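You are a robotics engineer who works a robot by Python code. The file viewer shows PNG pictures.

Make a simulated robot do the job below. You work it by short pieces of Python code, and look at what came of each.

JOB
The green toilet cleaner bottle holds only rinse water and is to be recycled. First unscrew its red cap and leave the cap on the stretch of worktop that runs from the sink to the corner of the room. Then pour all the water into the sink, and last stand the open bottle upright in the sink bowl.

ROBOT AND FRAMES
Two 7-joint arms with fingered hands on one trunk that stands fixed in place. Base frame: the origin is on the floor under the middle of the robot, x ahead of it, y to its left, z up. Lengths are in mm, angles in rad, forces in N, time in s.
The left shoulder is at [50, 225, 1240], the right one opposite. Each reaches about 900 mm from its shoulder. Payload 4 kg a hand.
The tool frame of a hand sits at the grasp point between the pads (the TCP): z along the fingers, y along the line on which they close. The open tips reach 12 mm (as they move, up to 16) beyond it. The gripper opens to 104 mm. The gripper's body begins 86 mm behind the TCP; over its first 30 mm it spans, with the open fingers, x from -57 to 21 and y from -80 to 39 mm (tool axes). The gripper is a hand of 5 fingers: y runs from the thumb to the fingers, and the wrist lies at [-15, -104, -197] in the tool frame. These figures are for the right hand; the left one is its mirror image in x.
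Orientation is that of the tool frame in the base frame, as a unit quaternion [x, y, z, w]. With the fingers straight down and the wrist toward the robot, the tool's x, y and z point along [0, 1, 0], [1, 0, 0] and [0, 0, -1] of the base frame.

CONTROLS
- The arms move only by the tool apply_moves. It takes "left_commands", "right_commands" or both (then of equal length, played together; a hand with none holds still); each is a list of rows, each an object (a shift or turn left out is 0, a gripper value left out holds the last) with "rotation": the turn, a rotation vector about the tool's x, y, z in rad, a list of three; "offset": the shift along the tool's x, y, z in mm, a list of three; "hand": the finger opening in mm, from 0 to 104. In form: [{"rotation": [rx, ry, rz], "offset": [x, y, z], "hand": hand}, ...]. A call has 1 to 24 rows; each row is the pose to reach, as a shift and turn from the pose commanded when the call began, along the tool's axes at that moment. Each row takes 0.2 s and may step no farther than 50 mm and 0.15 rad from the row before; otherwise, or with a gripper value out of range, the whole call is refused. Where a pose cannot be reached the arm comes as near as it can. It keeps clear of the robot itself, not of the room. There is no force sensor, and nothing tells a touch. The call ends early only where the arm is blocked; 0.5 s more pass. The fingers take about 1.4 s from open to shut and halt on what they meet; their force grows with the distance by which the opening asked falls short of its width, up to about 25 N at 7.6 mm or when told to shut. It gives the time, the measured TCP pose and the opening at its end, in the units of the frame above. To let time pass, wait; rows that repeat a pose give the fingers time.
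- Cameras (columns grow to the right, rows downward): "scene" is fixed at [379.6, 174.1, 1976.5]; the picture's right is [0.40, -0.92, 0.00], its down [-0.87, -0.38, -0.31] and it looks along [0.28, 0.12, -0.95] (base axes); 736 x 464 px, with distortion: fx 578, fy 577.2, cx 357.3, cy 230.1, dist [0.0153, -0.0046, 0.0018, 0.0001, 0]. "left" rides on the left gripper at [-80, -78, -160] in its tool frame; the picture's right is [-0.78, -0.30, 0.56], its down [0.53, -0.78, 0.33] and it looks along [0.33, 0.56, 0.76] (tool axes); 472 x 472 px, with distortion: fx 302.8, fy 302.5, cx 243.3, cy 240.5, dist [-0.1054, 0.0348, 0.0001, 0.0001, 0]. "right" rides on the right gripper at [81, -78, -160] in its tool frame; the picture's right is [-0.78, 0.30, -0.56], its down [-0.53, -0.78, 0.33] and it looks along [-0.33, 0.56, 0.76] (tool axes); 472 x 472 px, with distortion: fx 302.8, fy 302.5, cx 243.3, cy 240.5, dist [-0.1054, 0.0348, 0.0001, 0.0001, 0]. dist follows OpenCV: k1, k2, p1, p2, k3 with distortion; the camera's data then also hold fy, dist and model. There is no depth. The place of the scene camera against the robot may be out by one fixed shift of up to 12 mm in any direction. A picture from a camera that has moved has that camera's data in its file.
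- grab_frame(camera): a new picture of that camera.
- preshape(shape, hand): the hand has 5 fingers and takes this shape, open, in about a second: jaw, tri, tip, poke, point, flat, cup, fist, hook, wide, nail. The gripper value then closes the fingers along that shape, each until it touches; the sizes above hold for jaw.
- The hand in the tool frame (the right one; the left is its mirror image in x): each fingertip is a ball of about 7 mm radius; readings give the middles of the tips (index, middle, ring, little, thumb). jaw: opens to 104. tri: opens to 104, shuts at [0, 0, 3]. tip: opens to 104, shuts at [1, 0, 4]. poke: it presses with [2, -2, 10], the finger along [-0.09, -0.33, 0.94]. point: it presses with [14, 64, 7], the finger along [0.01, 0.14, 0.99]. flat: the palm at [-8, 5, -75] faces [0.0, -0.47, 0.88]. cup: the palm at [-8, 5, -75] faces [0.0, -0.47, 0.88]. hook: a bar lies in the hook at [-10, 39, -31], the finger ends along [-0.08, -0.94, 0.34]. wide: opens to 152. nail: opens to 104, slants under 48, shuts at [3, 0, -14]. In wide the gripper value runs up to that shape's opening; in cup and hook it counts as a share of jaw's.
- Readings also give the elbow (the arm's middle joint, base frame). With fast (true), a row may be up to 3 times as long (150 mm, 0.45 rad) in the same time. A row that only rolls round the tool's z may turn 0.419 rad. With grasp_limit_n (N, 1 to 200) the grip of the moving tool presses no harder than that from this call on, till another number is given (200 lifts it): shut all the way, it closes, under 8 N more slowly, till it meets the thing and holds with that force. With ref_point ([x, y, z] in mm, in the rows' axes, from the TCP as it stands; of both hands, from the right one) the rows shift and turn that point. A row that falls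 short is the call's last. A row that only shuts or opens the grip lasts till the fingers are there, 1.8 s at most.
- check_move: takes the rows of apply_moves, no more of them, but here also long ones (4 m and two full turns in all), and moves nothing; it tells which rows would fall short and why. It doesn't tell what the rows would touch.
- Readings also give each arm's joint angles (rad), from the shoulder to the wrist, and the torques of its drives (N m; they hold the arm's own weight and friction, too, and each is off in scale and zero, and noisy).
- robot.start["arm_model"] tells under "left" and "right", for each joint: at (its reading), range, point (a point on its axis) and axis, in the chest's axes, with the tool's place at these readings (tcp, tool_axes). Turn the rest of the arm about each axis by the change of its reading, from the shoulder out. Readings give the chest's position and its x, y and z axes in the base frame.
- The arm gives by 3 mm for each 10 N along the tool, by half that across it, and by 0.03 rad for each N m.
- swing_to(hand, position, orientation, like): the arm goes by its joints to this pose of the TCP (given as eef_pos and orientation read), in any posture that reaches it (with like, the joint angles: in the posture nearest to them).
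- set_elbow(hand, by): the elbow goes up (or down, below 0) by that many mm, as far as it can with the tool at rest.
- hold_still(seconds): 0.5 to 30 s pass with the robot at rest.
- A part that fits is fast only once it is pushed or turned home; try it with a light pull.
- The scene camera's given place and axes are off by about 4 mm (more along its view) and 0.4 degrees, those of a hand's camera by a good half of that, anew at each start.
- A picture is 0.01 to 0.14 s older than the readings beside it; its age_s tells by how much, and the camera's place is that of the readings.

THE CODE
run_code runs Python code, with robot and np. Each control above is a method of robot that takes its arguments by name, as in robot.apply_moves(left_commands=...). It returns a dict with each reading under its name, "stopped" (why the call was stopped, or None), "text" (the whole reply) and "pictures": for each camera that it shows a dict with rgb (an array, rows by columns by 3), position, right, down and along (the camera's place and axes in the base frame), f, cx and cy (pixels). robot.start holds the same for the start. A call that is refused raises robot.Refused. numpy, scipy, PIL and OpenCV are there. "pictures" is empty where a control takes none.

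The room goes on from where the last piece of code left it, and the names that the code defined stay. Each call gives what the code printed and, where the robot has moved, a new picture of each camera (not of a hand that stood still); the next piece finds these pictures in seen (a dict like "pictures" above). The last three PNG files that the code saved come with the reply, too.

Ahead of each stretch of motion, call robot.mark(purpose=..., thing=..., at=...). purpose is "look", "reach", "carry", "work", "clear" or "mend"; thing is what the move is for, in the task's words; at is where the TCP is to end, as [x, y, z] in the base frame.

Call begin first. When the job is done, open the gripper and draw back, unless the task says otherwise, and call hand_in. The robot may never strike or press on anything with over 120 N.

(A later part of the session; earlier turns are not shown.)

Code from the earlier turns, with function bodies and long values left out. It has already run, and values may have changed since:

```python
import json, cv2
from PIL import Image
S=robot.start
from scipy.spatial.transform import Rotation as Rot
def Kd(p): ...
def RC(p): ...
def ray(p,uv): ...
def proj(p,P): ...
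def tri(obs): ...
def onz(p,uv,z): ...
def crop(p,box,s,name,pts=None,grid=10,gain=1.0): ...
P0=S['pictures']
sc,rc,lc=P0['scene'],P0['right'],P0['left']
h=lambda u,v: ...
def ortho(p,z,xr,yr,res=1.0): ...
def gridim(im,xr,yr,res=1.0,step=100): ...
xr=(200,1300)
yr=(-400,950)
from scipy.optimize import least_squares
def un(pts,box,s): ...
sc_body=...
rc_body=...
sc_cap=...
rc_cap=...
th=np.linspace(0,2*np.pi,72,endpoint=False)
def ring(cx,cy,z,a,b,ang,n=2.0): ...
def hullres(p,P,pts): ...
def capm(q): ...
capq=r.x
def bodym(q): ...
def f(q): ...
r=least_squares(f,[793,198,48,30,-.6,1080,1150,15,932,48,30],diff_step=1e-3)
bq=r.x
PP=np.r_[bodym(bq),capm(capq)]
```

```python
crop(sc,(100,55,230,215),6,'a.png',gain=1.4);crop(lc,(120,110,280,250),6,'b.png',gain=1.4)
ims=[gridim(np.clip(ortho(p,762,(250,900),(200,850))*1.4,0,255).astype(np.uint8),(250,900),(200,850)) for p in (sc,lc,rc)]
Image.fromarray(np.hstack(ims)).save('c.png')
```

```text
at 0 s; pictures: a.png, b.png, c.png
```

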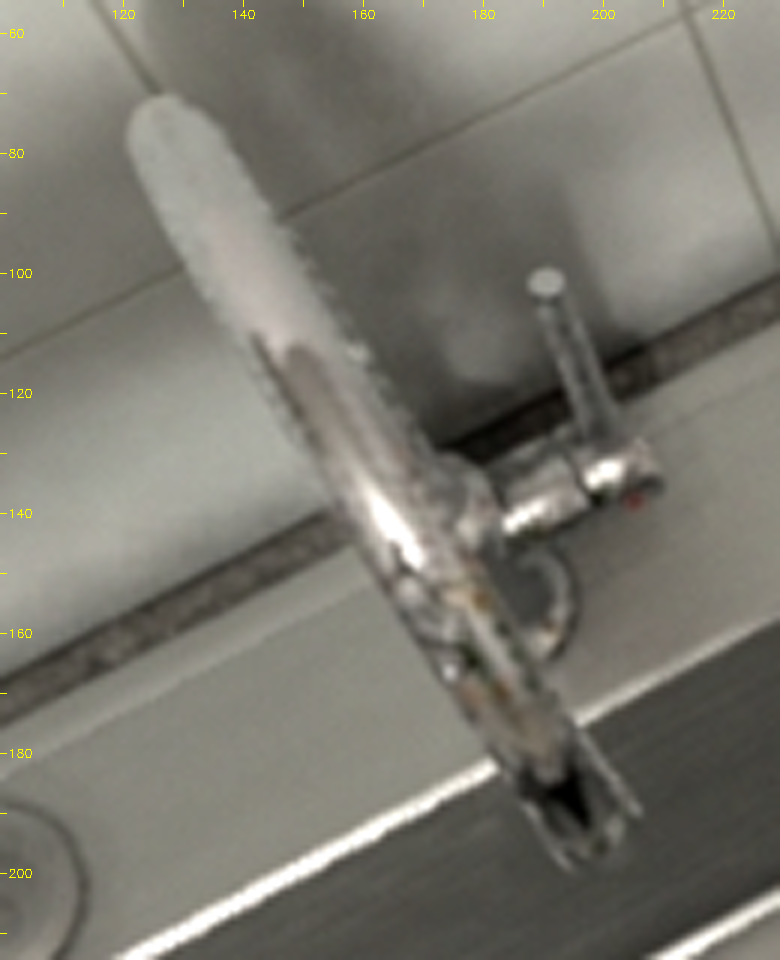

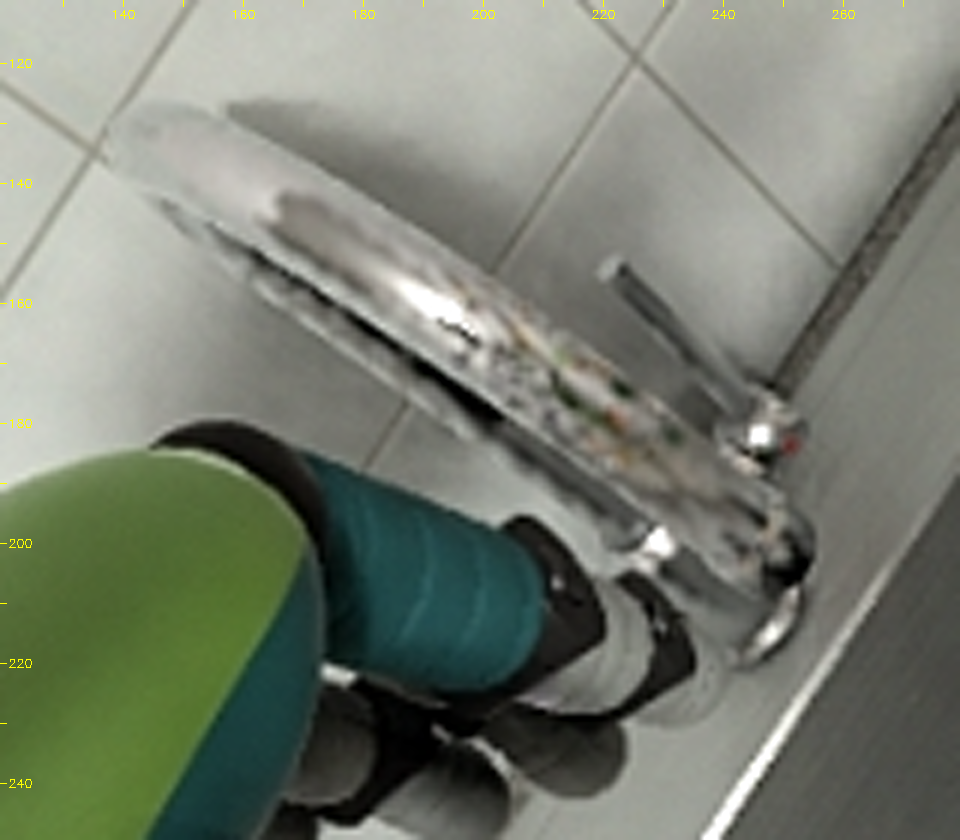

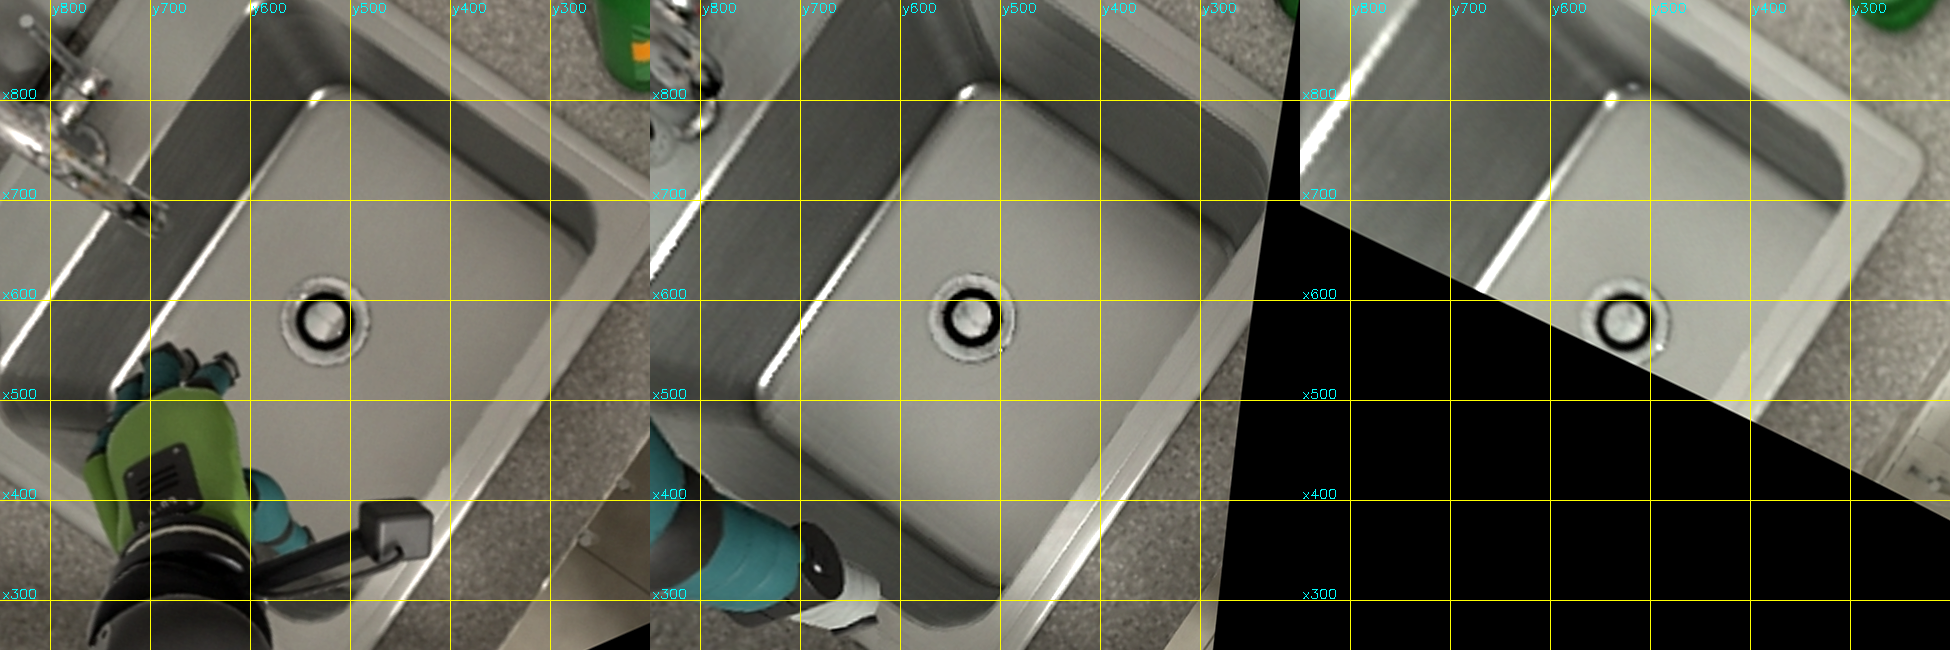

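```python
print('spout',tri([(sc,(199,193)),(lc,(248,203))]))
print('arch',tri([(sc,(128,77)),(lc,(144,133))]))
AM=S['arm_model'];CH=np.array(S['chest position'])
def rodr(a,t):
    a=np.array(a,float);a/=np.linalg.norm(a);K=np.array([[0,-a[2],a[1]],[a[2],0,-a[0]],[-a[1],a[0],0]]);return np.eye(3)+np.sin(t)*K+(1-np.cos(t))*K@K
def fk(s,q,full=False):
    m=AM[s];R=np.eye(3);t=np.zeros(3);pts=[];ax=[]
    for i in range(7):
        p=np.array(m['point'][i]);a=np.array(m['axis'][i]);pts.append(R@p+t+CH);ax.append(R@a)
        Ri=rodr(a,q[i]-m['at'][i]);t=R@(p-Ri@p)+t;R=R@Ri
    P=R@np.array(m['tcp'])+t+CH;RT=R@np.array(m['tool_axes']).T
    return (P,RT,np.array(pts),np.array(ax)) if full else (P,RT)
def ik(s,P,R,q0,it=60,wc=0.02):
    rg=np.array(AM[s]['range']);q=np.array(q0,float);lo=rg[:,0]+.04;hi=rg[:,1]-.04;mid=rg.mean(1);hw=(rg[:,1]-rg[:,0])/2
    for k in range(it):
        p,Rt,pts,ax=fk(s,q,True)
        e=np.r_[(P-p)/300,Rot.from_matrix(R@Rt.T).as_rotvec()]
        J=np.vstack([np.cross(ax,p-pts).T/300,ax.T])
        Ji=J.T@np.linalg.inv(J@J.T+1e-3*np.eye(6))
        dq=Ji@e
        if k<it-15: dq+=(np.eye(7)-Ji@J)@(-wc*5*((q-mid)/hw)**3)
        n=np.abs(dq).max()
        if n>.3:dq*=.3/n
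        q=np.clip(q+dq,lo,hi)
    p,Rt=fk(s,q)
    return q,np.linalg.norm(P-p),np.linalg.norm(Rot.from_matrix(R@Rt.T).as_rotvec())
def Rz(a): return rodr([0,0,1],a)
D=np.radians
def Rside(head,tilt):
    d=np.array([np.cos(head),np.sin(head),0]);y=np.array([-d[1],d[0],0]);z=d*np.cos(tilt)+np.array([0,0,-np.sin(tilt)])
    return np.c_[np.cross(y,z),y,z]
def Rdown(yaw): return Rz(yaw)@np.array([[0,1,0],[1,0,0],[0,0,-1.]])
qL0=S['left_joint angles'];qR0=S['right_joint angles']
np.set_printoptions(precision=2)
for t in (25,35,45):
    for P,hd in (([790,195,1070],-38),([670,440,900],-38),([670,440,900],-20),([620,400,900],-50),([500,150,1070],-55),([450,100,1070],-65),([450,50,1070],-65)):
        q,e1,e2=ik('left',np.array(P,float),Rside(D(hd),D(t)),qL0);pts=fk('left',q,True)[2]
        print(t,P,hd,q,round(e1,1),round(e2,3),'elb',pts[3].round(),'wr',pts[5].round())
for P in ([690,110,1175],[600,150,1175],[550,180,1175],[500,150,1175],[450,100,1175],[450,50,1175],[500,230,1175]):
    ok=[]
    for sg in (1,-1):
        q=ik('right',np.array(P,float),Rdown(D(30)),qR0)[0];last=None
        for a in range(30,30+sg*240,sg*10):
            q,e1,e2=ik('right',np.array(P,float),Rdown(D(a)),q,it=30)
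            if e1>1 or e2>.01:break
            last=a
        ok.append((last,q.round(1).tolist()))
    print(P,ok)
```

```text
spout (array([ 588. ,  536.6, 1132.3]), [1.2, 1.2])
arch (array([ 678.5,  663.6, 1250.5]), [1.0, 1.0])
25 [790, 195, 1070] -38 [-1.11  2.49  0.99  1.55  0.23 -0.8   2.96] 189.9 0.325 elb [ 313.  424. 1356.] wr [ 562.  222. 1279.]
25 [670, 440, 900] -38 [ 0.24  0.74 -0.17  1.38  0.67 -0.33  1.39] 0.0 0.0 elb [130. 458. 989.] wr [460. 472. 970.]
25 [670, 440, 900] -20 [-1.11  2.05  0.77  1.76 -0.17 -1.07  2.96] 278.0 0.572 elb [ 213.  528. 1303.] wr [ 482.  386. 1174.]
25 [620, 400, 900] -50 [ 0.12  0.91 -0.27  1.51  1.18 -0.23  1.02] 0.0 0.0 elb [  96.  497. 1024.] wr [421. 475. 970.]
25 [500, 150, 1070] -55 [-1.11  2.05  0.81  2.44 -0.12 -1.01  2.96] 61.9 0.26 elb [ 212.  528. 1304.] wr [ 315.  240. 1179.]
25 [450, 100, 1070] -65 [-1.11  2.09  0.8   2.47 -0.17 -0.99  2.96] 75.6 0.284 elb [ 223.  521. 1309.] wr [ 304.  229. 1177.]
25 [450, 50, 1070] -65 [-1.11  2.32  0.9   2.47 -0.08 -1.2   2.96] 104.2 0.379 elb [ 279.  471. 1338.] wr [ 303.  172. 1198.]
35 [790, 195, 1070] -38 [-1.11  2.53  0.8   1.44  0.55 -0.67  2.96] 107.4 0.139 elb [ 320.  415. 1356.] wr [ 587.  261. 1237.]
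35 [670, 440, 900] -38 [-1.11  1.97  0.78  1.64 -0.27 -0.56  2.96] 243.4 0.494 elb [ 189.  542. 1292.] wr [ 485.  450. 1175.]
35 [670, 440, 900] -20 [-1.11  2.1   0.73  1.7   0.02 -0.94  2.96] 231.8 0.408 elb [ 225.  520. 1308.] wr [ 494.  389. 1168.]
35 [620, 400, 900] -50 [ 0.16  0.93 -0.28  1.57  0.86 -0.42  1.26] 0.0 0.0 elb [ 104.  502. 1031.] wr [ 431.  463. 1001.]
35 [500, 150, 1070] -55 [-1.11  2.12  0.78  2.43  0.16 -1.    2.96] 3.1 0.011 elb [ 230.  516. 1312.] wr [ 317.  230. 1173.]
35 [450, 100, 1070] -65 [-1.11  2.17  0.78  2.47  0.1  -0.99  2.96] 32.9 0.068 elb [ 243.  506. 1318.] wr [ 303.  215. 1173.]
35 [450, 50, 1070] -65 [-1.11  2.38  0.9   2.47  0.17 -1.16  2.96] 51.3 0.165 elb [ 292.  455. 1344.] wr [ 300.  160. 1196.]
45 [790, 195, 1070] -38 [-1.11  2.53  0.82  1.38  0.87 -0.7   2.64] 108.9 0.165 elb [ 320.  415. 1357.] wr [ 599.  272. 1251.]
45 [670, 440, 900] -38 [-1.11  2.09  0.64  1.55  0.01 -0.46  2.96] 172.9 0.273 elb [ 223.  522. 1306.] wr [ 505.  447. 1150.]
45 [670, 440, 900] -20 [-1.11  2.2   0.63  1.62  0.28 -0.82  2.96] 169.2 0.251 elb [ 251.  500. 1320.] wr [ 512.  389. 1150.]
45 [620, 400, 900] -50 [-1.11  1.98  0.64  1.69 -0.2  -0.37  2.96] 147.7 0.268 elb [ 192.  541. 1291.] wr [ 464.  445. 1130.]
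45 [500, 150, 1070] -55 [-1.04  2.19  0.81  2.41  0.45 -1.04  2.78] 0.0 0.0 elb [ 242.  501. 1336.] wr [ 328.  213. 1199.]
45 [450, 100, 1070] -65 [-1.07  2.23  0.85  2.47  0.4  -1.04  2.78] 23.1 0.046 elb [ 256.  491. 1336.] wr [ 307.  195. 1199.]
45 [450, 50, 1070] -65 [-1.11  2.45  0.93  2.47  0.44 -1.15  2.91] 4.3 0.009 elb [ 307.  435. 1352.] wr [ 295.  142. 1199.]
[690, 110, 1175] [(70, [1.8, -0.3, -0.8, 0.1, 1.5, -1.4, -1.0]), (-20, [1.8, -0.4, -1.3, 0.4, 0.9, -1.6, 1.3])]
[600, 150, 1175] [(110, [1.7, -0.3, -0.9, 0.4, 1.6, -1.7, -1.3]), (-40, [1.8, -0.4, -1.5, 0.6, 1.1, -1.9, 1.8])]
[550, 180, 1175] [(120, [1.7, -0.4, -1.0, 0.2, 1.7, -1.8, -1.5]), (-30, [1.9, -0.4, -1.6, 0.9, 1.3, -1.9, 1.9])]
[500, 150, 1175] [(150, [1.7, -0.3, -1.3, 0.5, 2.1, -2.0, -1.7]), (-60, [2.1, -0.4, -1.9, 0.9, 1.8, -2.0, 2.4])]
[450, 100, 1175] [(170, [1.8, -0.1, -1.5, 0.9, 2.3, -2.0, -1.9]), (-90, [2.2, -0.4, -2.1, 1.1, 2.3, -2.0, 2.9])]
[450, 50, 1175] [(170, [1.8, 0.0, -1.5, 1.1, 2.4, -2.0, -1.8]), (-120, [2.4, -0.4, -2.5, 1.1, 2.8, -1.9, 3.0])]
[500, 230, 1175] [(120, [1.7, -0.4, -1.1, 0.5, 1.9, -1.7, -1.2]), (-10, [1.9, -0.4, -1.6, 1.1, 1.3, -1.8, 1.7])]
at 0 s; pictures: none, as the robot has not moved
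```

```python
qLn=np.array([0.3,0.7,-0.2,1.4,0.7,-0.3,1.3])
for t in (30,38):
    for P,hd in (([790,195,1070],-38),([670,440,900],-38),([670,440,900],-20),([620,400,900],-50),([500,150,1070],-55),([500,150,1000],-55),([450,100,1070],-65),([450,100,1000],-65),([480,100,1070],-50),([480,100,1070],-80)):
        q,e1,e2=ik('left',np.array(P,float),Rside(D(hd),D(t)),qLn);pts=fk('left',q,True)[2]
        print(t,P,hd,q,round(e1,1),round(e2,3),'elb',pts[3].round(),'wr',pts[5].round())
from scipy.spatial.transform import Slerp
def pose(r,s): return np.array(r[s+'_eef_pos'],float),Rot.from_quat(r[s+'_orientation']).as_matrix()
CMD={s:pose(S,s) for s in ('left','right')}
def rows(s,poses,hands=None,base=None):
    p0,R0=base or CMD[s];out=[]
    for i,(p,R) in enumerate(poses):
        d={'offset':(R0.T@(np.array(p)-p0)).tolist(),'rotation':Rot.from_matrix(R0.T@R).as_rotvec().tolist()}
        if hands is not None and hands[i] is not None:d['hand']=float(hands[i])
        out.append(d)
    return out
def lin(a,b,n,ease=False):
    u=np.arange(1,n+1)/n
    if ease:u=.5*u+.5*(u*u*(3-2*u))
    sl=Slerp([0,1],Rot.from_matrix([a[1],b[1]]))
    return [(np.array(a[0])*(1-t)+np.array(b[0])*t,sl(t).as_matrix()) for t in u]
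g=(np.array([790,195,1070.]),Rside(D(-38),D(35)))
pre=(g[0]-np.array([.79,-.62,0])*110+[0,0,40],g[1])
r=robot.check_move(left_commands=rows('left',lin(CMD['left'],pre,16)+lin(pre,g,4)));print(r)
```

```text
30 [790, 195, 1070] -38 [ 0.76  0.2  -0.26  1.42  0.04 -1.    1.55] 0.0 0.0 elb [ 300.  290. 1002.] wr [ 585.  222. 1156.]
30 [670, 440, 900] -38 [ 0.24  0.64 -0.04  1.41  0.66 -0.5   1.21] 0.0 0.0 elb [137. 434. 971.] wr [465. 467. 986.]
30 [670, 440, 900] -20 [ 0.25  0.27  0.23  1.53  0.02 -0.69  1.43] 0.0 0.0 elb [154. 321. 918.] wr [467. 403. 986.]
30 [620, 400, 900] -50 [ 0.14  0.92 -0.26  1.55  0.97 -0.32  1.18] 0.0 0.0 elb [  99.  499. 1027.] wr [425. 469. 986.]
30 [500, 150, 1070] -55 [ 0.15  0.48 -0.19  2.43  0.3  -1.26  1.57] 0.0 0.0 elb [117. 384. 934.] wr [ 312.  236. 1156.]
30 [500, 150, 1000] -55 [-0.04  0.41 -0.17  2.34  0.22 -1.03  1.47] 0.0 0.0 elb [ 57. 361. 916.] wr [ 312.  236. 1086.]
30 [450, 100, 1070] -65 [ 0.12  0.53 -0.28  2.47  0.37 -1.24  1.57] 25.2 0.055 elb [106. 398. 939.] wr [ 294.  220. 1145.]
30 [450, 100, 1000] -65 [-0.09  0.47 -0.27  2.43  0.28 -0.99  1.45] 0.0 0.0 elb [ 41. 379. 924.] wr [ 280.  217. 1086.]
30 [480, 100, 1070] -50 [ 0.15  0.26 -0.36  2.47 -0.04 -1.42  1.58] 8.4 0.019 elb [119. 306. 905.] wr [ 290.  169. 1152.]
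30 [480, 100, 1070] -80 [ 0.3   0.79 -0.35  2.32  0.81 -0.93  1.43] 0.0 0.0 elb [ 142.  469. 1005.] wr [ 346.  257. 1156.]
38 [790, 195, 1070] -38 [ 0.84  0.23 -0.33  1.38  0.06 -1.13  1.53] 0.0 0.0 elb [ 317.  297. 1023.] wr [ 596.  214. 1180.]
38 [670, 440, 900] -38 [ 0.29  0.65 -0.05  1.44  0.56 -0.67  1.23] 0.0 0.0 elb [148. 435. 976.] wr [ 476.  459. 1010.]
38 [670, 440, 900] -20 [ 0.29  0.32  0.16  1.54 -0.01 -0.86  1.43] 0.0 0.0 elb [165. 337. 927.] wr [ 480.  398. 1010.]
38 [620, 400, 900] -50 [ 0.16  0.88 -0.2   1.59  0.83 -0.53  1.2 ] 0.0 0.0 elb [ 105.  491. 1018.] wr [ 434.  459. 1010.]
38 [500, 150, 1070] -55 [ 0.29  0.56 -0.28  2.43  0.32 -1.44  1.61] 0.0 0.0 elb [154. 404. 956.] wr [ 320.  225. 1180.]
38 [500, 150, 1000] -55 [ 0.07  0.46 -0.24  2.35  0.2  -1.22  1.49] 0.0 0.0 elb [ 91. 375. 925.] wr [ 320.  225. 1110.]
38 [450, 100, 1070] -65 [ 0.28  0.6  -0.38  2.47  0.38 -1.42  1.62] 24.9 0.057 elb [150. 415. 962.] wr [ 302.  208. 1170.]
38 [450, 100, 1000] -65 [ 0.03  0.51 -0.34  2.45  0.25 -1.2   1.47] 0.0 0.0 elb [ 78. 389. 931.] wr [ 286.  205. 1110.]
38 [480, 100, 1070] -50 [ 0.28  0.27 -0.41  2.47 -0.02 -1.63  1.55] 2.4 0.006 elb [161. 309. 917.] wr [ 296.  159. 1179.]
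38 [480, 100, 1070] -80 [ 0.44  0.82 -0.45  2.33  0.78 -1.08  1.47] 0.0 0.0 elb [ 170.  475. 1024.] wr [ 349.  244. 1180.]
{'stopped': None, 'text': 'left hand would fall short: row 19, 20 (row 19: joint 1, 2, 7 at its end (1 is at the shoulder); short by 5.0 mm and 0.0 rad; another posture of the arm reaches the last pose)\nleft fingertips at the last pose, as now bent (base frame): [[831.0, 238.0, 1074.0], [825.0, 244.0, 1060.0], [815.0, 253.0, 1048.0], [794.0, 265.0, 1047.0], [756.0, 148.0, 1070.0]]', 'left hand would fall short': 'row 19, 20 (row 19: joint 1, 2, 7 at its end (1 is at the shoulder); short by 5.0 mm and 0.0 rad; another posture of the arm reaches the last pose)', 'left fingertips at the last pose, as now bent (base frame)': [[831.0, 238.0, 1074.0], [825.0, 244.0, 1060.0], [815.0, 253.0, 1048.0], [794.0, 265.0, 1047.0], [756.0, 148.0, 1070.0]], 'pictures': {}}
at 0 s; pictures: scene
```

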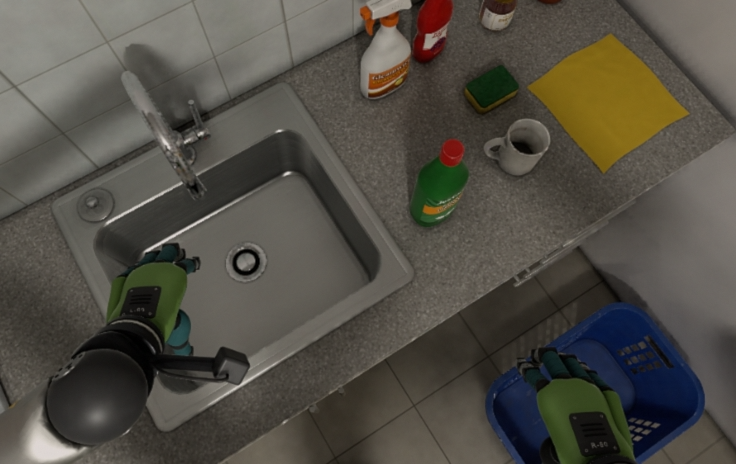

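```python
O=np.array([580,527,0.]);U=np.array([.822,-.5695,0]);V=np.array([.5695,.822,0]);Z=np.array([0,0,1.])
def uv(u,v,z): return O+u*U+v*V+z*Z
def touv(P): P=np.atleast_2d(P)-O;return np.c_[P@U,P@V,P[:,2]]
for nm,p,pts in (('sc',sc,[(420,830),(708,665),(190,810),(300,645),(560,535),(600,835),(680,800)]),):pass
for xy in [(760,380),(700,290),(500,325),(400,400),(700,620),(560,725),(420,700),(330,560)]: print(xy,touv([*xy,0])[0,:2].round())
tap=[uv(0,13,1135),uv(0,13,1180)]+[uv(0,105-92*np.cos(a),1180+95*np.sin(a)) for a in np.linspace(.2,np.pi,14)]+[uv(0,197,z) for z in range(1160,930,-20)]+[uv(u,197,1000) for u in (20,40,60)]+[uv(62,200,z) for z in (1025,1050,1072)]
tap=np.array(tap)
def sdf(P):
    Q=touv(P);u,v,z=Q.T
    dx=np.abs(u)-(208-35);dy=np.abs(v+32)-(176-35)
    d2=np.hypot(np.maximum(dx,0),np.maximum(dy,0))+np.minimum(np.maximum(dx,dy),0)-35   # <0 inside bowl
    hor=np.maximum(-d2,-340-v)   # >0 where there is no top
    hz=z-936
    d=np.where((hor>0)&(hz>0),np.hypot(hor,hz),np.maximum(hor,hz))
    d=np.where(v>-340,np.minimum(d,z-762),d)
    d=np.minimum(d,255-v)
    dt=np.linalg.norm(np.atleast_2d(P)[:,None]-tap[None],axis=2).min(1)-16
    return d,dt
def seg(a,b,r,n): return [(*(np.array(a)*(1-t)+np.array(b)*t),r) for t in np.linspace(0,1,n)]
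handL=np.array(seg([15,-50,-125],[15,-104,-197],42,4)+seg([-12,55,0],[-12,62,-60],13,3)+seg([46,52,-20],[46,55,-65],13,3)+seg([28,55,0],[28,62,-60],13,3)
  +seg([0,30,-85],[0,-30,-115],25,3)+seg([35,30,-85],[35,-30,-115],25,3)+seg([0,-55,0],[0,-50,-90],17,4))
camL=np.array([(-86,-88,-173,30)]+seg([-70,-80,-165],[0,-70,-150],13,4))
def clear(s,q,bot=None):
    P,R,pts,ax=fk(s,q,True);m=np.array([1 if s=='left' else -1,1,1]);out={}
    parts={'hand':np.c_[P+(handL[:,:3]*m)@R.T,handL[:,3]],'cam':np.c_[P+(camL[:,:3]*m)@R.T,camL[:,3]],'arm':np.array(seg(pts[5],pts[3],50,10)+seg(pts[3],pts[1],58,8))}
    if bot is not None:parts['bot']=np.c_[P+bot[:,:3]@R.T,bot[:,3]]
    for k,a in parts.items():
        d,dt=sdf(a[:,:3]);out[k]=(int((d-a[:,3]).min()),int((dt-a[:,3]).min()))
    return out
def ike(s,P,R,q0,ez,it=50):
    rg=np.array(AM[s]['range']);q=np.array(q0,float);lo=rg[:,0]+.04;hi=rg[:,1]-.04
    for k in range(it):
        p,Rt,pts,ax=fk(s,q,True)
        e=np.r_[(P-p)/300,Rot.from_matrix(R@Rt.T).as_rotvec()]
        J=np.vstack([np.cross(ax,p-pts).T/300,ax.T]);Ji=J.T@np.linalg.inv(J@J.T+1e-4*np.eye(6));dq=Ji@e
        if k<it-8:
            je=np.r_[np.cross(ax[:3],pts[3]-pts[:3])[:,2],0,0,0,0]/300;n=np.linalg.svd(J)[2][-1];g_=je@n
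            dq+=n*np.clip(g_*((ez-pts[3][2])/300-je@dq)/(g_*g_+.02),-.15,.15)
        m=np.abs(dq).max()
        if m>.3:dq*=.3/m
        q=np.clip(q+dq,lo,hi)
    p,Rt=fk(s,q)
    return q,np.linalg.norm(P-p),np.linalg.norm(Rot.from_matrix(R@Rt.T).as_rotvec())
for t in (20,25,30):
  for (u,v,hd) in ((120,-40,-35),(120,-80,-45),(120,-40,-20),(60,-110,-50)):
    for ez in (1060,1130):
        q,e1,e2=ike('left',uv(u,v,900),Rside(D(hd),D(t)),qLn,ez)
        print(t,(u,v,hd),ez,q,round(e1,1),clear('left',q),fk('left',q,True)[2][3].round())
```

```text
(760, 380) [232. -18.]
(700, 290) [ 234. -126.]
(500, 325) [  49. -212.]
(400, 400) [ -76. -207.]
(700, 620) [ 46. 145.]
(560, 725) [-129.  151.]
(420, 700) [-230.   51.]
(330, 560) [-224. -115.]
20 (120, -40, -35) 1060 [ 0.33  0.99 -0.64  1.46 -0.49 -0.3   2.96] 0.0 {'hand': (25, 158), 'cam': (86, 124), 'arm': (3, 184)} [ 131.  510. 1053.]
20 (120, -40, -35) 1130 [ 0.33  0.99 -0.64  1.46 -0.49 -0.3   2.96] 0.1 {'hand': (25, 158), 'cam': (86, 124), 'arm': (3, 184)} [ 131.  510. 1053.]
20 (120, -80, -45) 1060 [ 0.26  1.01 -0.59  1.51 -0.54 -0.14  2.96] 0.0 {'hand': (20, 175), 'cam': (72, 138), 'arm': (0, 192)} [ 116.  515. 1054.]
20 (120, -80, -45) 1130 [ 0.26  1.01 -0.59  1.51 -0.54 -0.14  2.96] 0.0 {'hand': (20, 175), 'cam': (72, 138), 'arm': (0, 192)} [ 116.  515. 1054.]
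20 (120, -40, -20) 1060 [ 0.37  0.94 -0.72  1.56 -0.45 -0.7   2.96] 0.4 {'hand': (-16, 169), 'cam': (53, 151), 'arm': (-24, 208)} [ 141.  500. 1043.]
20 (120, -40, -20) 1130 [ 0.46  1.   -0.88  1.56 -0.45 -0.73  2.96] 4.7 {'hand': (-15, 169), 'cam': (52, 159), 'arm': (-24, 208)} [ 152.  510. 1063.]
20 (60, -110, -50) 1060 [-0.08  1.05 -0.28  1.63  0.99  0.02  1.37] 0.0 {'hand': (8, 177), 'cam': (56, 171), 'arm': (-11, 227)} [  54.  526. 1060.]
20 (60, -110, -50) 1130 [ 0.28  1.27 -0.88  1.63  1.67  0.29  0.94] 0.0 {'hand': (8, 177), 'cam': (56, 171), 'arm': (-3, 227)} [  95.  555. 1130.]
25 (120, -40, -35) 1060 [ 0.36  1.01 -0.66  1.49 -0.19 -0.35  2.64] 0.0 {'hand': (31, 157), 'cam': (89, 117), 'arm': (15, 170)} [ 134.  514. 1060.]
25 (120, -40, -35) 1130 [ 0.53  1.09 -0.94  1.49 -0.37 -0.39  2.96] 0.6 {'hand': (31, 157), 'cam': (89, 118), 'arm': (21, 170)} [ 149.  528. 1093.]
25 (120, -80, -45) 1060 [ 0.27  1.03 -0.58  1.54  0.02 -0.2   2.37] 0.0 {'hand': (25, 168), 'cam': (74, 133), 'arm': (12, 179)} [ 118.  518. 1060.]
25 (120, -80, -45) 1130 [ 0.44  1.12 -0.86  1.54 -0.44 -0.22  2.96] 0.1 {'hand': (25, 168), 'cam': (74, 133), 'arm': (16, 179)} [ 133.  532. 1093.]
25 (120, -40, -20) 1060 [ 0.45  0.99 -0.81  1.58 -0.3  -0.75  2.86] 0.0 {'hand': (-2, 166), 'cam': (58, 144), 'arm': (-10, 196)} [ 151.  509. 1060.]
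25 (120, -40, -20) 1130 [ 0.63  1.06 -1.09  1.58 -0.3  -0.79  2.96] 2.8 {'hand': (-2, 164), 'cam': (57, 149), 'arm': (-10, 196)} [ 168.  521. 1093.]
25 (60, -110, -50) 1060 [-0.09  1.05 -0.24  1.67  0.75 -0.1   1.57] 0.0 {'hand': (15, 171), 'cam': (58, 164), 'arm': (2, 215)} [  53.  526. 1060.]
25 (60, -110, -50) 1130 [-0.01  1.16 -0.43  1.67 -0.54 -0.09  2.96] 0.0 {'hand': (15, 171), 'cam': (58, 164), 'arm': (5, 215)} [  67.  542. 1092.]
30 (120, -40, -35) 1060 [ 0.36  1.   -0.62  1.52  0.06 -0.42  2.34] 0.0 {'hand': (39, 153), 'cam': (93, 113), 'arm': (26, 158)} [ 136.  514. 1060.]
30 (120, -40, -35) 1130 [ 0.79  1.15 -1.27  1.52 -0.25 -0.45  2.96] 0.0 {'hand': (39, 153), 'cam': (93, 113), 'arm': (31, 158)} [ 168.  536. 1130.]
30 (120, -80, -45) 1060 [ 0.28  1.02 -0.55  1.57  0.31 -0.29  2.03] 0.0 {'hand': (33, 162), 'cam': (78, 130), 'arm': (22, 167)} [ 119.  518. 1060.]
30 (120, -80, -45) 1130 [ 0.7   1.19 -1.19  1.57 -0.33 -0.3   2.95] 0.0 {'hand': (33, 162), 'cam': (78, 130), 'arm': (25, 167)} [ 152.  542. 1130.]
30 (120, -40, -20) 1060 [ 0.45  0.98 -0.77  1.6  -0.15 -0.79  2.67] 0.0 {'hand': (12, 160), 'cam': (64, 139), 'arm': (4, 184)} [ 153.  508. 1060.]
30 (120, -40, -20) 1130 [ 0.82  1.09 -1.31  1.6  -0.16 -0.82  2.96] 0.8 {'hand': (12, 159), 'cam': (64, 141), 'arm': (4, 184)} [ 184.  526. 1121.]
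30 (60, -110, -50) 1060 [-0.08  1.05 -0.21  1.7   0.74 -0.22  1.52] 0.0 {'hand': (24, 165), 'cam': (62, 159), 'arm': (14, 204)} [  54.  526. 1060.]
30 (60, -110, -50) 1130 [ 0.19  1.28 -0.7   1.7  -0.45 -0.18  2.95] 0.0 {'hand': (24, 165), 'cam': (62, 159), 'arm': (16, 204)} [  87.  556. 1130.]
at 0 s; pictures: none, as the robot has not moved
```

```python
def sdf(P):
    Q=touv(P);u,v,z=Q.T
    dx=np.abs(u-3)-(226-45);dy=np.abs(v+31)-(177-45)
    d2=np.hypot(np.maximum(dx,0),np.maximum(dy,0))+np.minimum(np.maximum(dx,dy),0)-45
    hor=np.maximum(-d2,-340-v);hz=z-936
    d=np.where((hor>0)&(hz>0),np.hypot(hor,hz),np.maximum(hor,hz))
    d=np.where(v>-340,np.minimum(d,z-762),d);d=np.minimum(d,255-v)
    dt=np.linalg.norm(np.atleast_2d(P)[:,None]-tap[None],axis=2).min(1)-16
    return d,dt
T=D(30);upT=np.array([-np.cos(T),0,-np.sin(T)]);dT=np.array([-np.sin(T),0,np.cos(T)])
GH=133
cT=-8*dT;mouthT=cT+upT*(246-GH)
botT=np.array(seg(cT-upT*(GH-30),cT+upT*30,46,5)+seg(cT+upT*60,cT+upT*100,25,2))
def pourR(hd,beta,phi):
    R0=Rside(hd,T);d=np.array([np.cos(hd),np.sin(hd),0]);y=R0[:,1];p=-y*np.cos(beta)+d*np.sin(beta)
    return rodr(np.cross(Z,p),phi)@R0,p
res=[]
for hd in (-40,-20,0,20):
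  for beta in (15,35,55,75):
    for (u,v) in ((110,-90),(110,-50)):
        q=qLn.copy();worst=1e9;wt=1e9;em=0;ml=1e9;tr=[];mq6=9
        for phi,mz in ((0,1230),(30,1190),(60,1120),(90,1060),(110,1030),(130,1020),(145,1020)):
            R,p=pourR(D(hd),D(beta),D(phi));M=uv(u,v,mz)-p*max(0,(90-phi))*1.0
            q,e1,e2=ike('left',M-R@mouthT,R,q,1100,it=30);c=clear('left',q,botT)
            worst=min(worst,min(x[0] for x in c.values()));wt=min(wt,min(x[1] for x in c.values()));em=max(em,e1);mq6=min(mq6,abs(q[5]))
        print(hd,beta,(u,v),'rim',worst,'tap',wt,'err',round(em),'minq6',round(mq6,2),q.round(1),c)
```

```text
-40 15 (110, -90) rim 33 tap -35 err 0 minq6 0.42 [ 0.6  1.1 -0.8  1.3 -2.4 -1.   2.5] {'hand': (111, 45), 'cam': (89, 103), 'arm': (63, 104), 'bot': (128, 28)}
-40 15 (110, -50) rim 27 tap -35 err 0 minq6 0.33 [ 0.7  1.  -0.8  1.1 -2.5 -1.   2.6] {'hand': (111, 12), 'cam': (129, 86), 'arm': (67, 91), 'bot': (128, 36)}
-40 35 (110, -90) rim 20 tap -29 err 0 minq6 0.63 [ 0.4  1.1 -0.6  1.8 -1.2 -0.7  1.1] {'hand': (74, 33), 'cam': (23, 151), 'arm': (65, 158), 'bot': (129, -13)}
-40 35 (110, -50) rim 30 tap -33 err 0 minq6 0.53 [ 0.4  1.1 -0.6  1.7 -1.3 -0.7  1.2] {'hand': (88, 29), 'cam': (57, 116), 'arm': (80, 124), 'bot': (129, 2)}
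-40 55 (110, -90) rim 32 tap -48 err 0 minq6 0.77 [ 0.8  1.  -1.   1.9 -0.6 -1.5  0.3] {'hand': (110, 52), 'cam': (32, 199), 'arm': (101, 209), 'bot': (130, -32)}
-40 55 (110, -50) rim 37 tap -40 err 0 minq6 0.76 [ 0.8  1.  -1.   1.8 -0.6 -1.3  0.3] {'hand': (110, 22), 'cam': (37, 161), 'arm': (101, 174), 'bot': (131, -40)}
-40 75 (110, -90) rim 56 tap -14 err 12 minq6 0.78 [ 1.   0.7 -1.   1.5 -0.5 -2.   0. ] {'hand': (143, 58), 'cam': (56, 226), 'arm': (96, 201), 'bot': (126, -6)}
-40 75 (110, -50) rim 59 tap -39 err 0 minq6 0.76 [ 1.   0.7 -1.   1.4 -0.5 -1.9  0.1] {'hand': (143, 41), 'cam': (59, 193), 'arm': (106, 176), 'bot': (132, -39)}
-20 15 (110, -90) rim 13 tap -18 err 0 minq6 0.85 [ 0.4  1.1 -0.7  1.6 -1.9 -0.8  1.8] {'hand': (64, 41), 'cam': (48, 137), 'arm': (55, 143), 'bot': (129, -13)}
-20 15 (110, -50) rim 30 tap -26 err 0 minq6 0.81 [ 0.5  1.1 -0.7  1.4 -2.  -0.8  2. ] {'hand': (96, 38), 'cam': (88, 110), 'arm': (62, 118), 'bot': (129, 2)}
-20 35 (110, -90) rim 6 tap -48 err 0 minq6 1.06 [ 0.6  1.1 -0.9  1.9 -0.9 -1.2  0.7] {'hand': (71, 42), 'cam': (6, 187), 'arm': (63, 200), 'bot': (130, -32)}
-20 35 (110, -50) rim 27 tap -40 err 0 minq6 0.98 [ 0.6  1.1 -0.9  1.8 -1.  -1.1  0.7] {'hand': (72, 21), 'cam': (30, 150), 'arm': (63, 163), 'bot': (131, -40)}
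-20 55 (110, -90) rim 32 tap -11 err 0 minq6 1.09 [ 0.9  0.8 -1.2  1.7 -0.6 -1.8  0.2] {'hand': (110, 64), 'cam': (32, 225), 'arm': (101, 212), 'bot': (128, 0)}
-20 55 (110, -50) rim 35 tap -39 err 0 minq6 1.02 [ 0.9  0.8 -1.1  1.6 -0.6 -1.7  0.2] {'hand': (110, 48), 'cam': (35, 189), 'arm': (101, 187), 'bot': (132, -39)}
-20 75 (110, -90) rim 57 tap 0 err 70 minq6 1.15 [ 1.   0.4 -0.8  1.2 -0.9 -2.  -0.1] {'hand': (143, 65), 'cam': (57, 240), 'arm': (68, 217), 'bot': (118, 16)}
-20 75 (110, -50) rim 61 tap -25 err 42 minq6 1.07 [ 1.   0.5 -0.8  1.1 -0.8 -2.  -0. ] {'hand': (143, 41), 'cam': (61, 209), 'arm': (89, 188), 'bot': (123, -16)}
0 15 (110, -90) rim -5 tap -48 err 0 minq6 1.04 [ 0.4  1.1 -0.8  1.7 -1.4 -1.   1.2] {'hand': (33, 35), 'cam': (12, 174), 'arm': (24, 185), 'bot': (130, -32)}
0 15 (110, -50) rim 14 tap -40 err 0 minq6 0.98 [ 0.5  1.1 -0.8  1.6 -1.5 -1.   1.3] {'hand': (48, 25), 'cam': (52, 141), 'arm': (40, 152), 'bot': (131, -40)}
0 35 (110, -90) rim 5 tap -8 err 0 minq6 1.53 [ 0.8  1.  -1.2  1.8 -0.8 -1.6  0.4] {'hand': (71, 70), 'cam': (5, 218), 'arm': (63, 223), 'bot': (128, 0)}
0 35 (110, -50) rim 16 tap -39 err 0 minq6 1.42 [ 0.8  1.  -1.1  1.7 -0.8 -1.5  0.5] {'hand': (71, 38), 'cam': (16, 182), 'arm': (63, 194), 'bot': (132, -39)}
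0 55 (110, -90) rim 32 tap 20 err 49 minq6 1.61 [ 0.9  0.6 -1.   1.5 -0.8 -2.   0.1] {'hand': (109, 75), 'cam': (32, 245), 'arm': (77, 218), 'bot': (120, 28)}
0 55 (110, -50) rim 38 tap -16 err 25 minq6 1.5 [ 1.   0.7 -1.1  1.4 -0.7 -2.   0.2] {'hand': (110, 45), 'cam': (38, 211), 'arm': (98, 190), 'bot': (128, -3)}
0 75 (110, -90) rim 48 tap 8 err 135 minq6 1.7 [ 1.   0.2 -0.4  0.8 -1.3 -2.  -0.1] {'hand': (143, 51), 'cam': (57, 242), 'arm': (78, 235), 'bot': (120, 41)}
0 75 (110, -50) rim 56 tap -5 err 98 minq6 1.58 [ 1.1  0.1 -0.2  0.6 -1.5 -2.  -0. ] {'hand': (143, 20), 'cam': (56, 214), 'arm': (102, 214), 'bot': (129, 25)}
20 15 (110, -90) rim -19 tap -3 err 0 minq6 1.41 [ 0.7  1.1 -1.1  1.8 -1.2 -1.4  0.8] {'hand': (32, 56), 'cam': (-12, 208), 'arm': (23, 222), 'bot': (128, 0)}
20 15 (110, -50) rim 0 tap -39 err 0 minq6 1.32 [ 0.7  1.1 -1.1  1.7 -1.2 -1.3  0.8] {'hand': (32, 29), 'cam': (25, 173), 'arm': (23, 188), 'bot': (132, -39)}
20 35 (110, -90) rim 5 tap 27 err 51 minq6 1.97 [ 1.   0.8 -1.3  1.7 -0.8 -2.   0.3] {'hand': (71, 74), 'cam': (5, 244), 'arm': (63, 221), 'bot': (126, 40)}
20 35 (110, -50) rim 14 tap -2 err 26 minq6 1.87 [ 1.   0.8 -1.3  1.6 -0.8 -1.9  0.4] {'hand': (71, 53), 'cam': (14, 208), 'arm': (63, 199), 'bot': (132, 1)}
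20 55 (110, -90) rim 33 tap 30 err 135 minq6 1.97 [ 0.9  0.4 -0.8  1.2 -1.1 -2.  -0.1] {'hand': (108, 78), 'cam': (33, 259), 'arm': (57, 236), 'bot': (115, 55)}
20 55 (110, -50) rim 35 tap 8 err 95 minq6 1.97 [ 1.   0.4 -0.9  1.  -1.  -2.   0. ] {'hand': (109, 56), 'cam': (35, 228), 'arm': (79, 207), 'bot': (118, 19)}
20 75 (110, -90) rim 2 tap 48 err 120 minq6 1.97 [ 1.4  0.  -2.3  0.1  1.  -2.   0.5] {'hand': (141, 62), 'cam': (64, 257), 'arm': (147, 249), 'bot': (76, 48)}
20 75 (110, -50) rim 53 tap 15 err 146 minq6 1.97 [ 1.2  0.   0.1  0.4 -1.6 -2.   0.1] {'hand': (151, 28), 'cam': (63, 222), 'arm': (142, 221), 'bot': (124, 32)}
at 0 s; pictures: none, as the robot has not moved
```

```python
def rimdist(P):
    Q=touv(P);u,v,z=Q.T
    dx=np.abs(u-3)-(226-45);dy=np.abs(v+31)-(177-45)
    return -(np.hypot(np.maximum(dx,0),np.maximum(dy,0))+np.minimum(np.maximum(dx,dy),0)-45)
def toolclear(P,R):
    out={}
    for k,a in (('hand',handL),('cam',camL),('bot',botT)):
        d,dt=sdf(P+a[:,:3]@R.T);out[k]=(int((d-a[:,3]).min()),int((dt-a[:,3]).min()))
    return out
res=[]
for hd in range(-60,31,15):
  for beta in (0,15,30,45,60,75):
    for u in range(-90,161,30):
      for v in range(-120,41,30):
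        R,p=pourR(D(hd),D(beta),0);M=uv(u,v,0)
        st=min(rimdist(M)[0],rimdist(M+p*110)[0]+30)
        if st<85:continue
        w=1e9
        for phi,mz in ((45,1140),(70,1080),(90,1040),(115,1030),(145,1030)):
            R,p=pourR(D(hd),D(beta),D(phi));c=toolclear(uv(u,v,mz)-R@mouthT,R);w=min(w,min(min(x) for x in c.values()))
            if w<30:break
        if w>=30:res.append((w,int(st),hd,beta,u,v))
res.sort(reverse=True);print(len(res))
for w,st,hd,beta,u,v in res[:45]:
    q=qLn.copy();wa=1e9;em=0;mx=0
    for phi,mz in ((20,1190),(45,1140),(70,1080),(90,1040),(115,1030),(145,1030)):
        R,p=pourR(D(hd),D(beta),D(phi));q,e1,e2=ike('left',uv(u,v,mz)-R@mouthT,R,q,1120,it=25);wa=min(wa,min(clear('left',q)['arm']));em=max(em,e1)
    print(w,st,hd,beta,u,v,'arm',wa,'err',round(em),q.round(1))
```

```text
14
46 87 -15 60 60 -120 arm 88 err 48 [ 0.9  0.8 -1.   1.8 -0.7 -2.   0. ]
45 87 0 60 60 -120 arm 62 err 117 [ 0.9  0.6 -0.9  1.6 -0.9 -2.  -0.1]
45 87 -15 75 60 -120 arm 73 err 138 [ 0.9  0.5 -0.9  1.5 -0.9 -2.  -0.2]
42 87 -15 60 30 -120 arm 89 err 47 [ 0.8  0.9 -1.   1.9 -0.7 -2.   0. ]
42 87 -30 75 30 -120 arm 74 err 72 [ 0.8  0.7 -0.9  1.8 -0.7 -2.  -0.1]
41 87 -30 75 60 -120 arm 75 err 72 [ 0.9  0.7 -0.9  1.7 -0.7 -2.  -0.1]
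40 87 0 60 30 -120 arm 61 err 121 [ 0.8  0.7 -0.9  1.7 -0.9 -2.  -0.1]
40 87 -15 75 30 -120 arm 70 err 143 [ 0.9  0.6 -0.9  1.6 -0.8 -2.  -0.2]
37 117 15 60 30 -90 arm 69 err 157 [ 0.9  0.6 -0.9  1.4 -0.9 -2.  -0.1]
37 95 15 60 60 -90 arm 73 err 148 [ 1.   0.5 -0.9  1.3 -0.9 -2.  -0.1]
37 95 0 75 60 -90 arm 85 err 164 [ 1.   0.4 -0.8  1.1 -1.  -2.  -0.1]
31 117 15 60 0 -90 arm 67 err 164 [ 0.9  0.7 -0.9  1.5 -0.9 -2.  -0.1]
30 117 0 75 30 -90 arm 83 err 172 [ 1.   0.5 -0.8  1.2 -0.9 -2.  -0.2]
30 117 0 75 0 -90 arm 79 err 180 [ 0.9  0.6 -0.8  1.4 -0.9 -2.  -0.2]
at 0 s; pictures: none, as the robot has not moved
```

```python
res=[]
for hd in range(-75,31,15):
  for beta in (0,15,30,45):
    for u in range(-120,161,30):
      for v in range(-120,61,30):
        R,p=pourR(D(hd),D(beta),0);M=uv(u,v,0)
        st=min(rimdist(M)[0],rimdist(M+p*110)[0]+40)
        if st<85:continue
        for m0 in (980,1010,1040,1070):
          w=1e9;wt=1e9
          for phi,mz in ((90,m0+20),(115,m0),(140,m0),(65,m0+60),(40,m0+120)):
            R,p=pourR(D(hd),D(beta),D(phi));c=toolclear(uv(u,v,mz)-R@mouthT,R);w=min(w,min(x[0] for x in c.values()));wt=min(wt,min(x[1] for x in c.values()))
            if w<22 or wt<30:break
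          if w>=22 and wt>=30:res.append((m0,-wt,w,int(st),hd,beta,u,v));break
res.sort();print(len(res))
for m0,wt,w,st,hd,beta,u,v in res[:60]:
    q=qLn.copy();wa=1e9;em=0;mx=0
    for phi,mz in ((20,m0+160),(40,m0+120),(65,m0+60),(90,m0+20),(115,m0),(140,m0)):
        R,p=pourR(D(hd),D(beta),D(phi));q,e1,e2=ike('left',uv(u,v,mz)-R@mouthT,R,q,1120,it=25);wa=min(wa,min(clear('left',q)['arm']));em=max(em,e1)
    print(m0,'tap',-wt,'rim',w,'st',st,hd,beta,(u,v),'arm',wa,'err',round(em),q.round(1))
```

```text
276
1040 tap 89 rim 25 st 87 30 45 (-30, -120) arm -30 err 20 [ 0.4  0.6 -0.4  1.9 -1.4 -2.  -0.2]
1040 tap 84 rim 26 st 87 15 45 (-30, -120) arm 71 err 97 [ 0.6  1.  -0.8  2.1 -0.9 -2.   0.1]
1040 tap 82 rim 25 st 87 30 45 (0, -120) arm -29 err 18 [ 0.5  0.5 -0.5  1.8 -1.4 -2.  -0.2]
1040 tap 76 rim 25 st 87 30 45 (30, -120) arm -28 err 18 [ 0.6  0.5 -0.5  1.7 -1.4 -2.  -0.2]
1040 tap 72 rim 25 st 87 30 45 (60, -120) arm -24 err 19 [ 0.6  0.4 -0.6  1.6 -1.4 -2.  -0.2]
1040 tap 71 rim 26 st 87 0 45 (-30, -120) arm 104 err 13 [ 0.6  1.2 -0.9  2.2 -0.7 -2.   0.3]
1040 tap 71 rim 31 st 87 15 45 (0, -120) arm 66 err 106 [ 0.7  0.9 -0.9  2.  -0.9 -2.   0.1]
1040 tap 61 rim 26 st 102 -60 45 (-120, -30) arm 104 err 0 [ 2.3  2.1 -2.4  1.8  1.   0.3 -0.9]
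1040 tap 60 rim 27 st 117 30 45 (-30, -90) arm 9 err 173 [ 0.7  0.8 -0.8  1.8 -1.  -2.  -0. ]
1040 tap 60 rim 42 st 87 15 45 (30, -120) arm 63 err 110 [ 0.7  0.8 -0.9  1.9 -0.9 -2.   0. ]
1040 tap 59 rim 23 st 111 -15 45 (-60, -90) arm 104 err 0 [-0.2  1.2 -0.1  2.2 -0.7 -1.5  0.5]
1040 tap 59 rim 42 st 87 15 45 (60, -120) arm 63 err 110 [ 0.8  0.7 -1.   1.8 -0.9 -2.   0.1]
1040 tap 58 rim 26 st 117 15 45 (-30, -90) arm 86 err 66 [ 0.6  1.  -0.9  2.  -0.8 -2.   0.2]
1040 tap 55 rim 32 st 87 0 45 (0, -120) arm 104 err 21 [ 0.7  1.1 -1.   2.1 -0.7 -2.   0.3]
1040 tap 54 rim 36 st 117 30 45 (0, -90) arm -34 err 129 [ 0.6  0.6 -0.6  1.7 -1.2 -2.  -0.1]
1040 tap 51 rim 29 st 97 -30 30 (-90, -60) arm 60 err 0 [-0.8  1.1  0.6  1.9 -1.7 -0.6  1.7]
1040 tap 50 rim 26 st 117 0 45 (-30, -90) arm 104 err 0 [ 0.5  1.2 -0.9  2.1 -0.7 -1.9  0.4]
1040 tap 49 rim 23 st 141 0 30 (-60, -60) arm 60 err 0 [-0.5  1.2  0.1  2.1 -1.  -1.2  0.8]
1040 tap 49 rim 27 st 127 -30 30 (-90, -30) arm 60 err 0 [-0.7  1.1  0.5  1.8 -1.8 -0.6  1.8]
1040 tap 48 rim 42 st 87 0 45 (30, -120) arm 104 err 25 [ 0.8  1.  -1.1  2.  -0.7 -2.   0.3]
1040 tap 47 rim 42 st 117 30 45 (30, -90) arm -35 err 87 [ 0.7  0.6 -0.7  1.6 -1.2 -2.  -0.1]
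1040 tap 46 rim 23 st 102 -75 45 (-120, -30) arm 58 err 0 [-0.4  0.9  0.7  1.6  2.8 -0.6 -2.9]
1040 tap 46 rim 29 st 97 -45 45 (-90, -60) arm 104 err 0 [-0.8  1.1  0.6  2.  -1.  -0.6  1. ]
1040 tap 46 rim 42 st 87 0 45 (60, -120) arm 104 err 28 [ 0.9  0.9 -1.2  2.  -0.7 -2.   0.3]
1040 tap 45 rim 27 st 127 -45 45 (-90, -30) arm 104 err 0 [-0.7  1.1  0.6  1.9 -1.1 -0.5  1.1]
1040 tap 45 rim 31 st 117 15 45 (0, -90) arm 83 err 74 [ 0.7  0.9 -0.9  1.9 -0.8 -2.   0.2]
1040 tap 44 rim 22 st 116 0 15 (-60, -60) arm 14 err 0 [-0.7  1.2  0.3  1.9 -1.7 -0.9  1.6]
1040 tap 43 rim 27 st 86 -30 45 (-60, -90) arm 104 err 0 [-0.6  1.2  0.3  2.2 -0.8 -1.1  0.6]
1040 tap 42 rim 23 st 141 -15 45 (-60, -60) arm 104 err 0 [-0.2  1.2 -0.1  2.1 -0.7 -1.4  0.5]
1040 tap 42 rim 23 st 147 30 30 (-30, -60) arm 60 err 57 [ 0.6  1.2 -1.   2.  -0.8 -2.   0.4]
1040 tap 42 rim 42 st 105 30 45 (60, -90) arm -26 err 93 [ 0.8  0.5 -0.7  1.5 -1.2 -2.  -0.1]
1040 tap 38 rim 23 st 162 0 30 (-60, -30) arm 61 err 0 [-0.4  1.2  0.1  2.  -1.  -1.2  0.8]
1040 tap 38 rim 23 st 162 15 15 (-60, -30) arm 18 err 0 [-0.5  1.2  0.1  1.9 -1.4 -1.1  1.2]
1040 tap 36 rim 22 st 97 -15 15 (-60, -60) arm 14 err 0 [-0.6  1.2  0.3  1.7 -2.  -0.9  2.1]
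1040 tap 36 rim 22 st 114 -45 30 (-90, -30) arm 60 err 0 [-0.6  1.2  0.5  1.6  0.8  0.7 -0.6]
1040 tap 36 rim 22 st 146 0 15 (-60, -30) arm 14 err 0 [-0.6  1.2  0.3  1.7 -1.7 -0.9  1.7]
1040 tap 35 rim 23 st 147 15 30 (-30, -60) arm 60 err 0 [ 0.2  1.2 -0.6  2.  -0.9 -1.6  0.6]
1040 tap 35 rim 27 st 116 -15 30 (-60, -60) arm 60 err 0 [-0.7  1.2  0.4  2.  -1.2 -0.9  1.1]
1040 tap 34 rim 28 st 111 -15 45 (-30, -90) arm 104 err 0 [ 0.1  1.2 -0.4  2.2 -0.7 -1.6  0.5]
1040 tap 33 rim 27 st 116 -30 45 (-60, -60) arm 104 err 0 [-0.5  1.2  0.3  2.1 -0.8 -1.   0.6]
1040 tap 32 rim 27 st 146 -15 30 (-60, -30) arm 61 err 0 [-0.6  1.2  0.3  1.9 -1.2 -0.8  1.2]
1040 tap 32 rim 27 st 147 30 45 (-30, -60) arm 67 err 130 [ 0.7  0.9 -0.8  1.7 -0.9 -2.   0. ]
1040 tap 31 rim 23 st 115 15 15 (-60, 30) arm 23 err 0 [-0.3  1.2 -0.   1.7 -1.4 -1.   1.4]
1040 tap 31 rim 26 st 114 -60 45 (-90, -30) arm 36 err 14 [ 2.8  2.3 -2.5  1.8  2.8 -0.2 -3. ]
1040 tap 31 rim 26 st 147 15 45 (-30, -60) arm 100 err 44 [ 0.7  1.  -0.9  1.9 -0.7 -2.   0.3]
1040 tap 31 rim 42 st 117 15 45 (30, -90) arm 81 err 79 [ 0.8  0.9 -1.   1.8 -0.8 -2.   0.1]
1040 tap 30 rim 42 st 99 15 45 (60, -90) arm 79 err 81 [ 0.9  0.8 -1.   1.7 -0.8 -2.   0.1]
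1070 tap 144 rim 42 st 87 30 30 (-120, -120) arm 32 err 63 [-0.2  1.2 -0.2  2.3 -1.  -2.   0.3]
1070 tap 142 rim 29 st 87 30 15 (-120, -120) arm 44 err 49 [-0.9  1.1  0.4  2.3 -1.3 -1.4  0.8]
1070 tap 142 rim 42 st 87 15 30 (-120, -120) arm 90 err 3 [-0.7  1.2  0.3  2.4 -1.  -1.6  0.5]
1070 tap 136 rim 42 st 87 30 45 (-120, -120) arm -30 err 52 [ 0.2  0.8 -0.2  2.1 -1.3 -2.  -0.3]
1070 tap 133 rim 42 st 87 15 45 (-120, -120) arm 47 err 35 [ 0.1  1.1 -0.3  2.3 -0.9 -2.   0. ]
1070 tap 132 rim 42 st 87 0 45 (-120, -120) arm 125 err 7 [-0.3  1.2  0.   2.4 -0.7 -1.8  0.3]
1070 tap 124 rim 42 st 87 30 30 (-90, -120) arm -8 err 90 [ 0.1  1.2 -0.5  2.3 -1.  -2.   0.3]
1070 tap 123 rim 42 st 102 30 30 (-120, -90) arm 61 err 47 [-0.2  1.2 -0.2  2.2 -0.9 -1.9  0.4]
1070 tap 122 rim 29 st 87 30 15 (-90, -120) arm 43 err 47 [-0.7  1.2  0.2  2.3 -1.2 -1.4  0.7]
1070 tap 122 rim 29 st 102 30 15 (-120, -90) arm 44 err 28 [-0.8  1.1  0.4  2.2 -1.2 -1.3  0.8]
1070 tap 122 rim 42 st 102 15 30 (-120, -90) arm 90 err 0 [-0.7  1.2  0.3  2.3 -0.9 -1.5  0.5]
1070 tap 119 rim 29 st 102 15 15 (-120, -90) arm 44 err 0 [-0.9  1.   0.6  2.1 -1.4 -1.   1.2]
1070 tap 117 rim 42 st 87 15 30 (-90, -120) arm 90 err 0 [-0.4  1.2  0.   2.3 -1.  -1.6  0.5]
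at 0 s; pictures: none, as the robot has not moved
```

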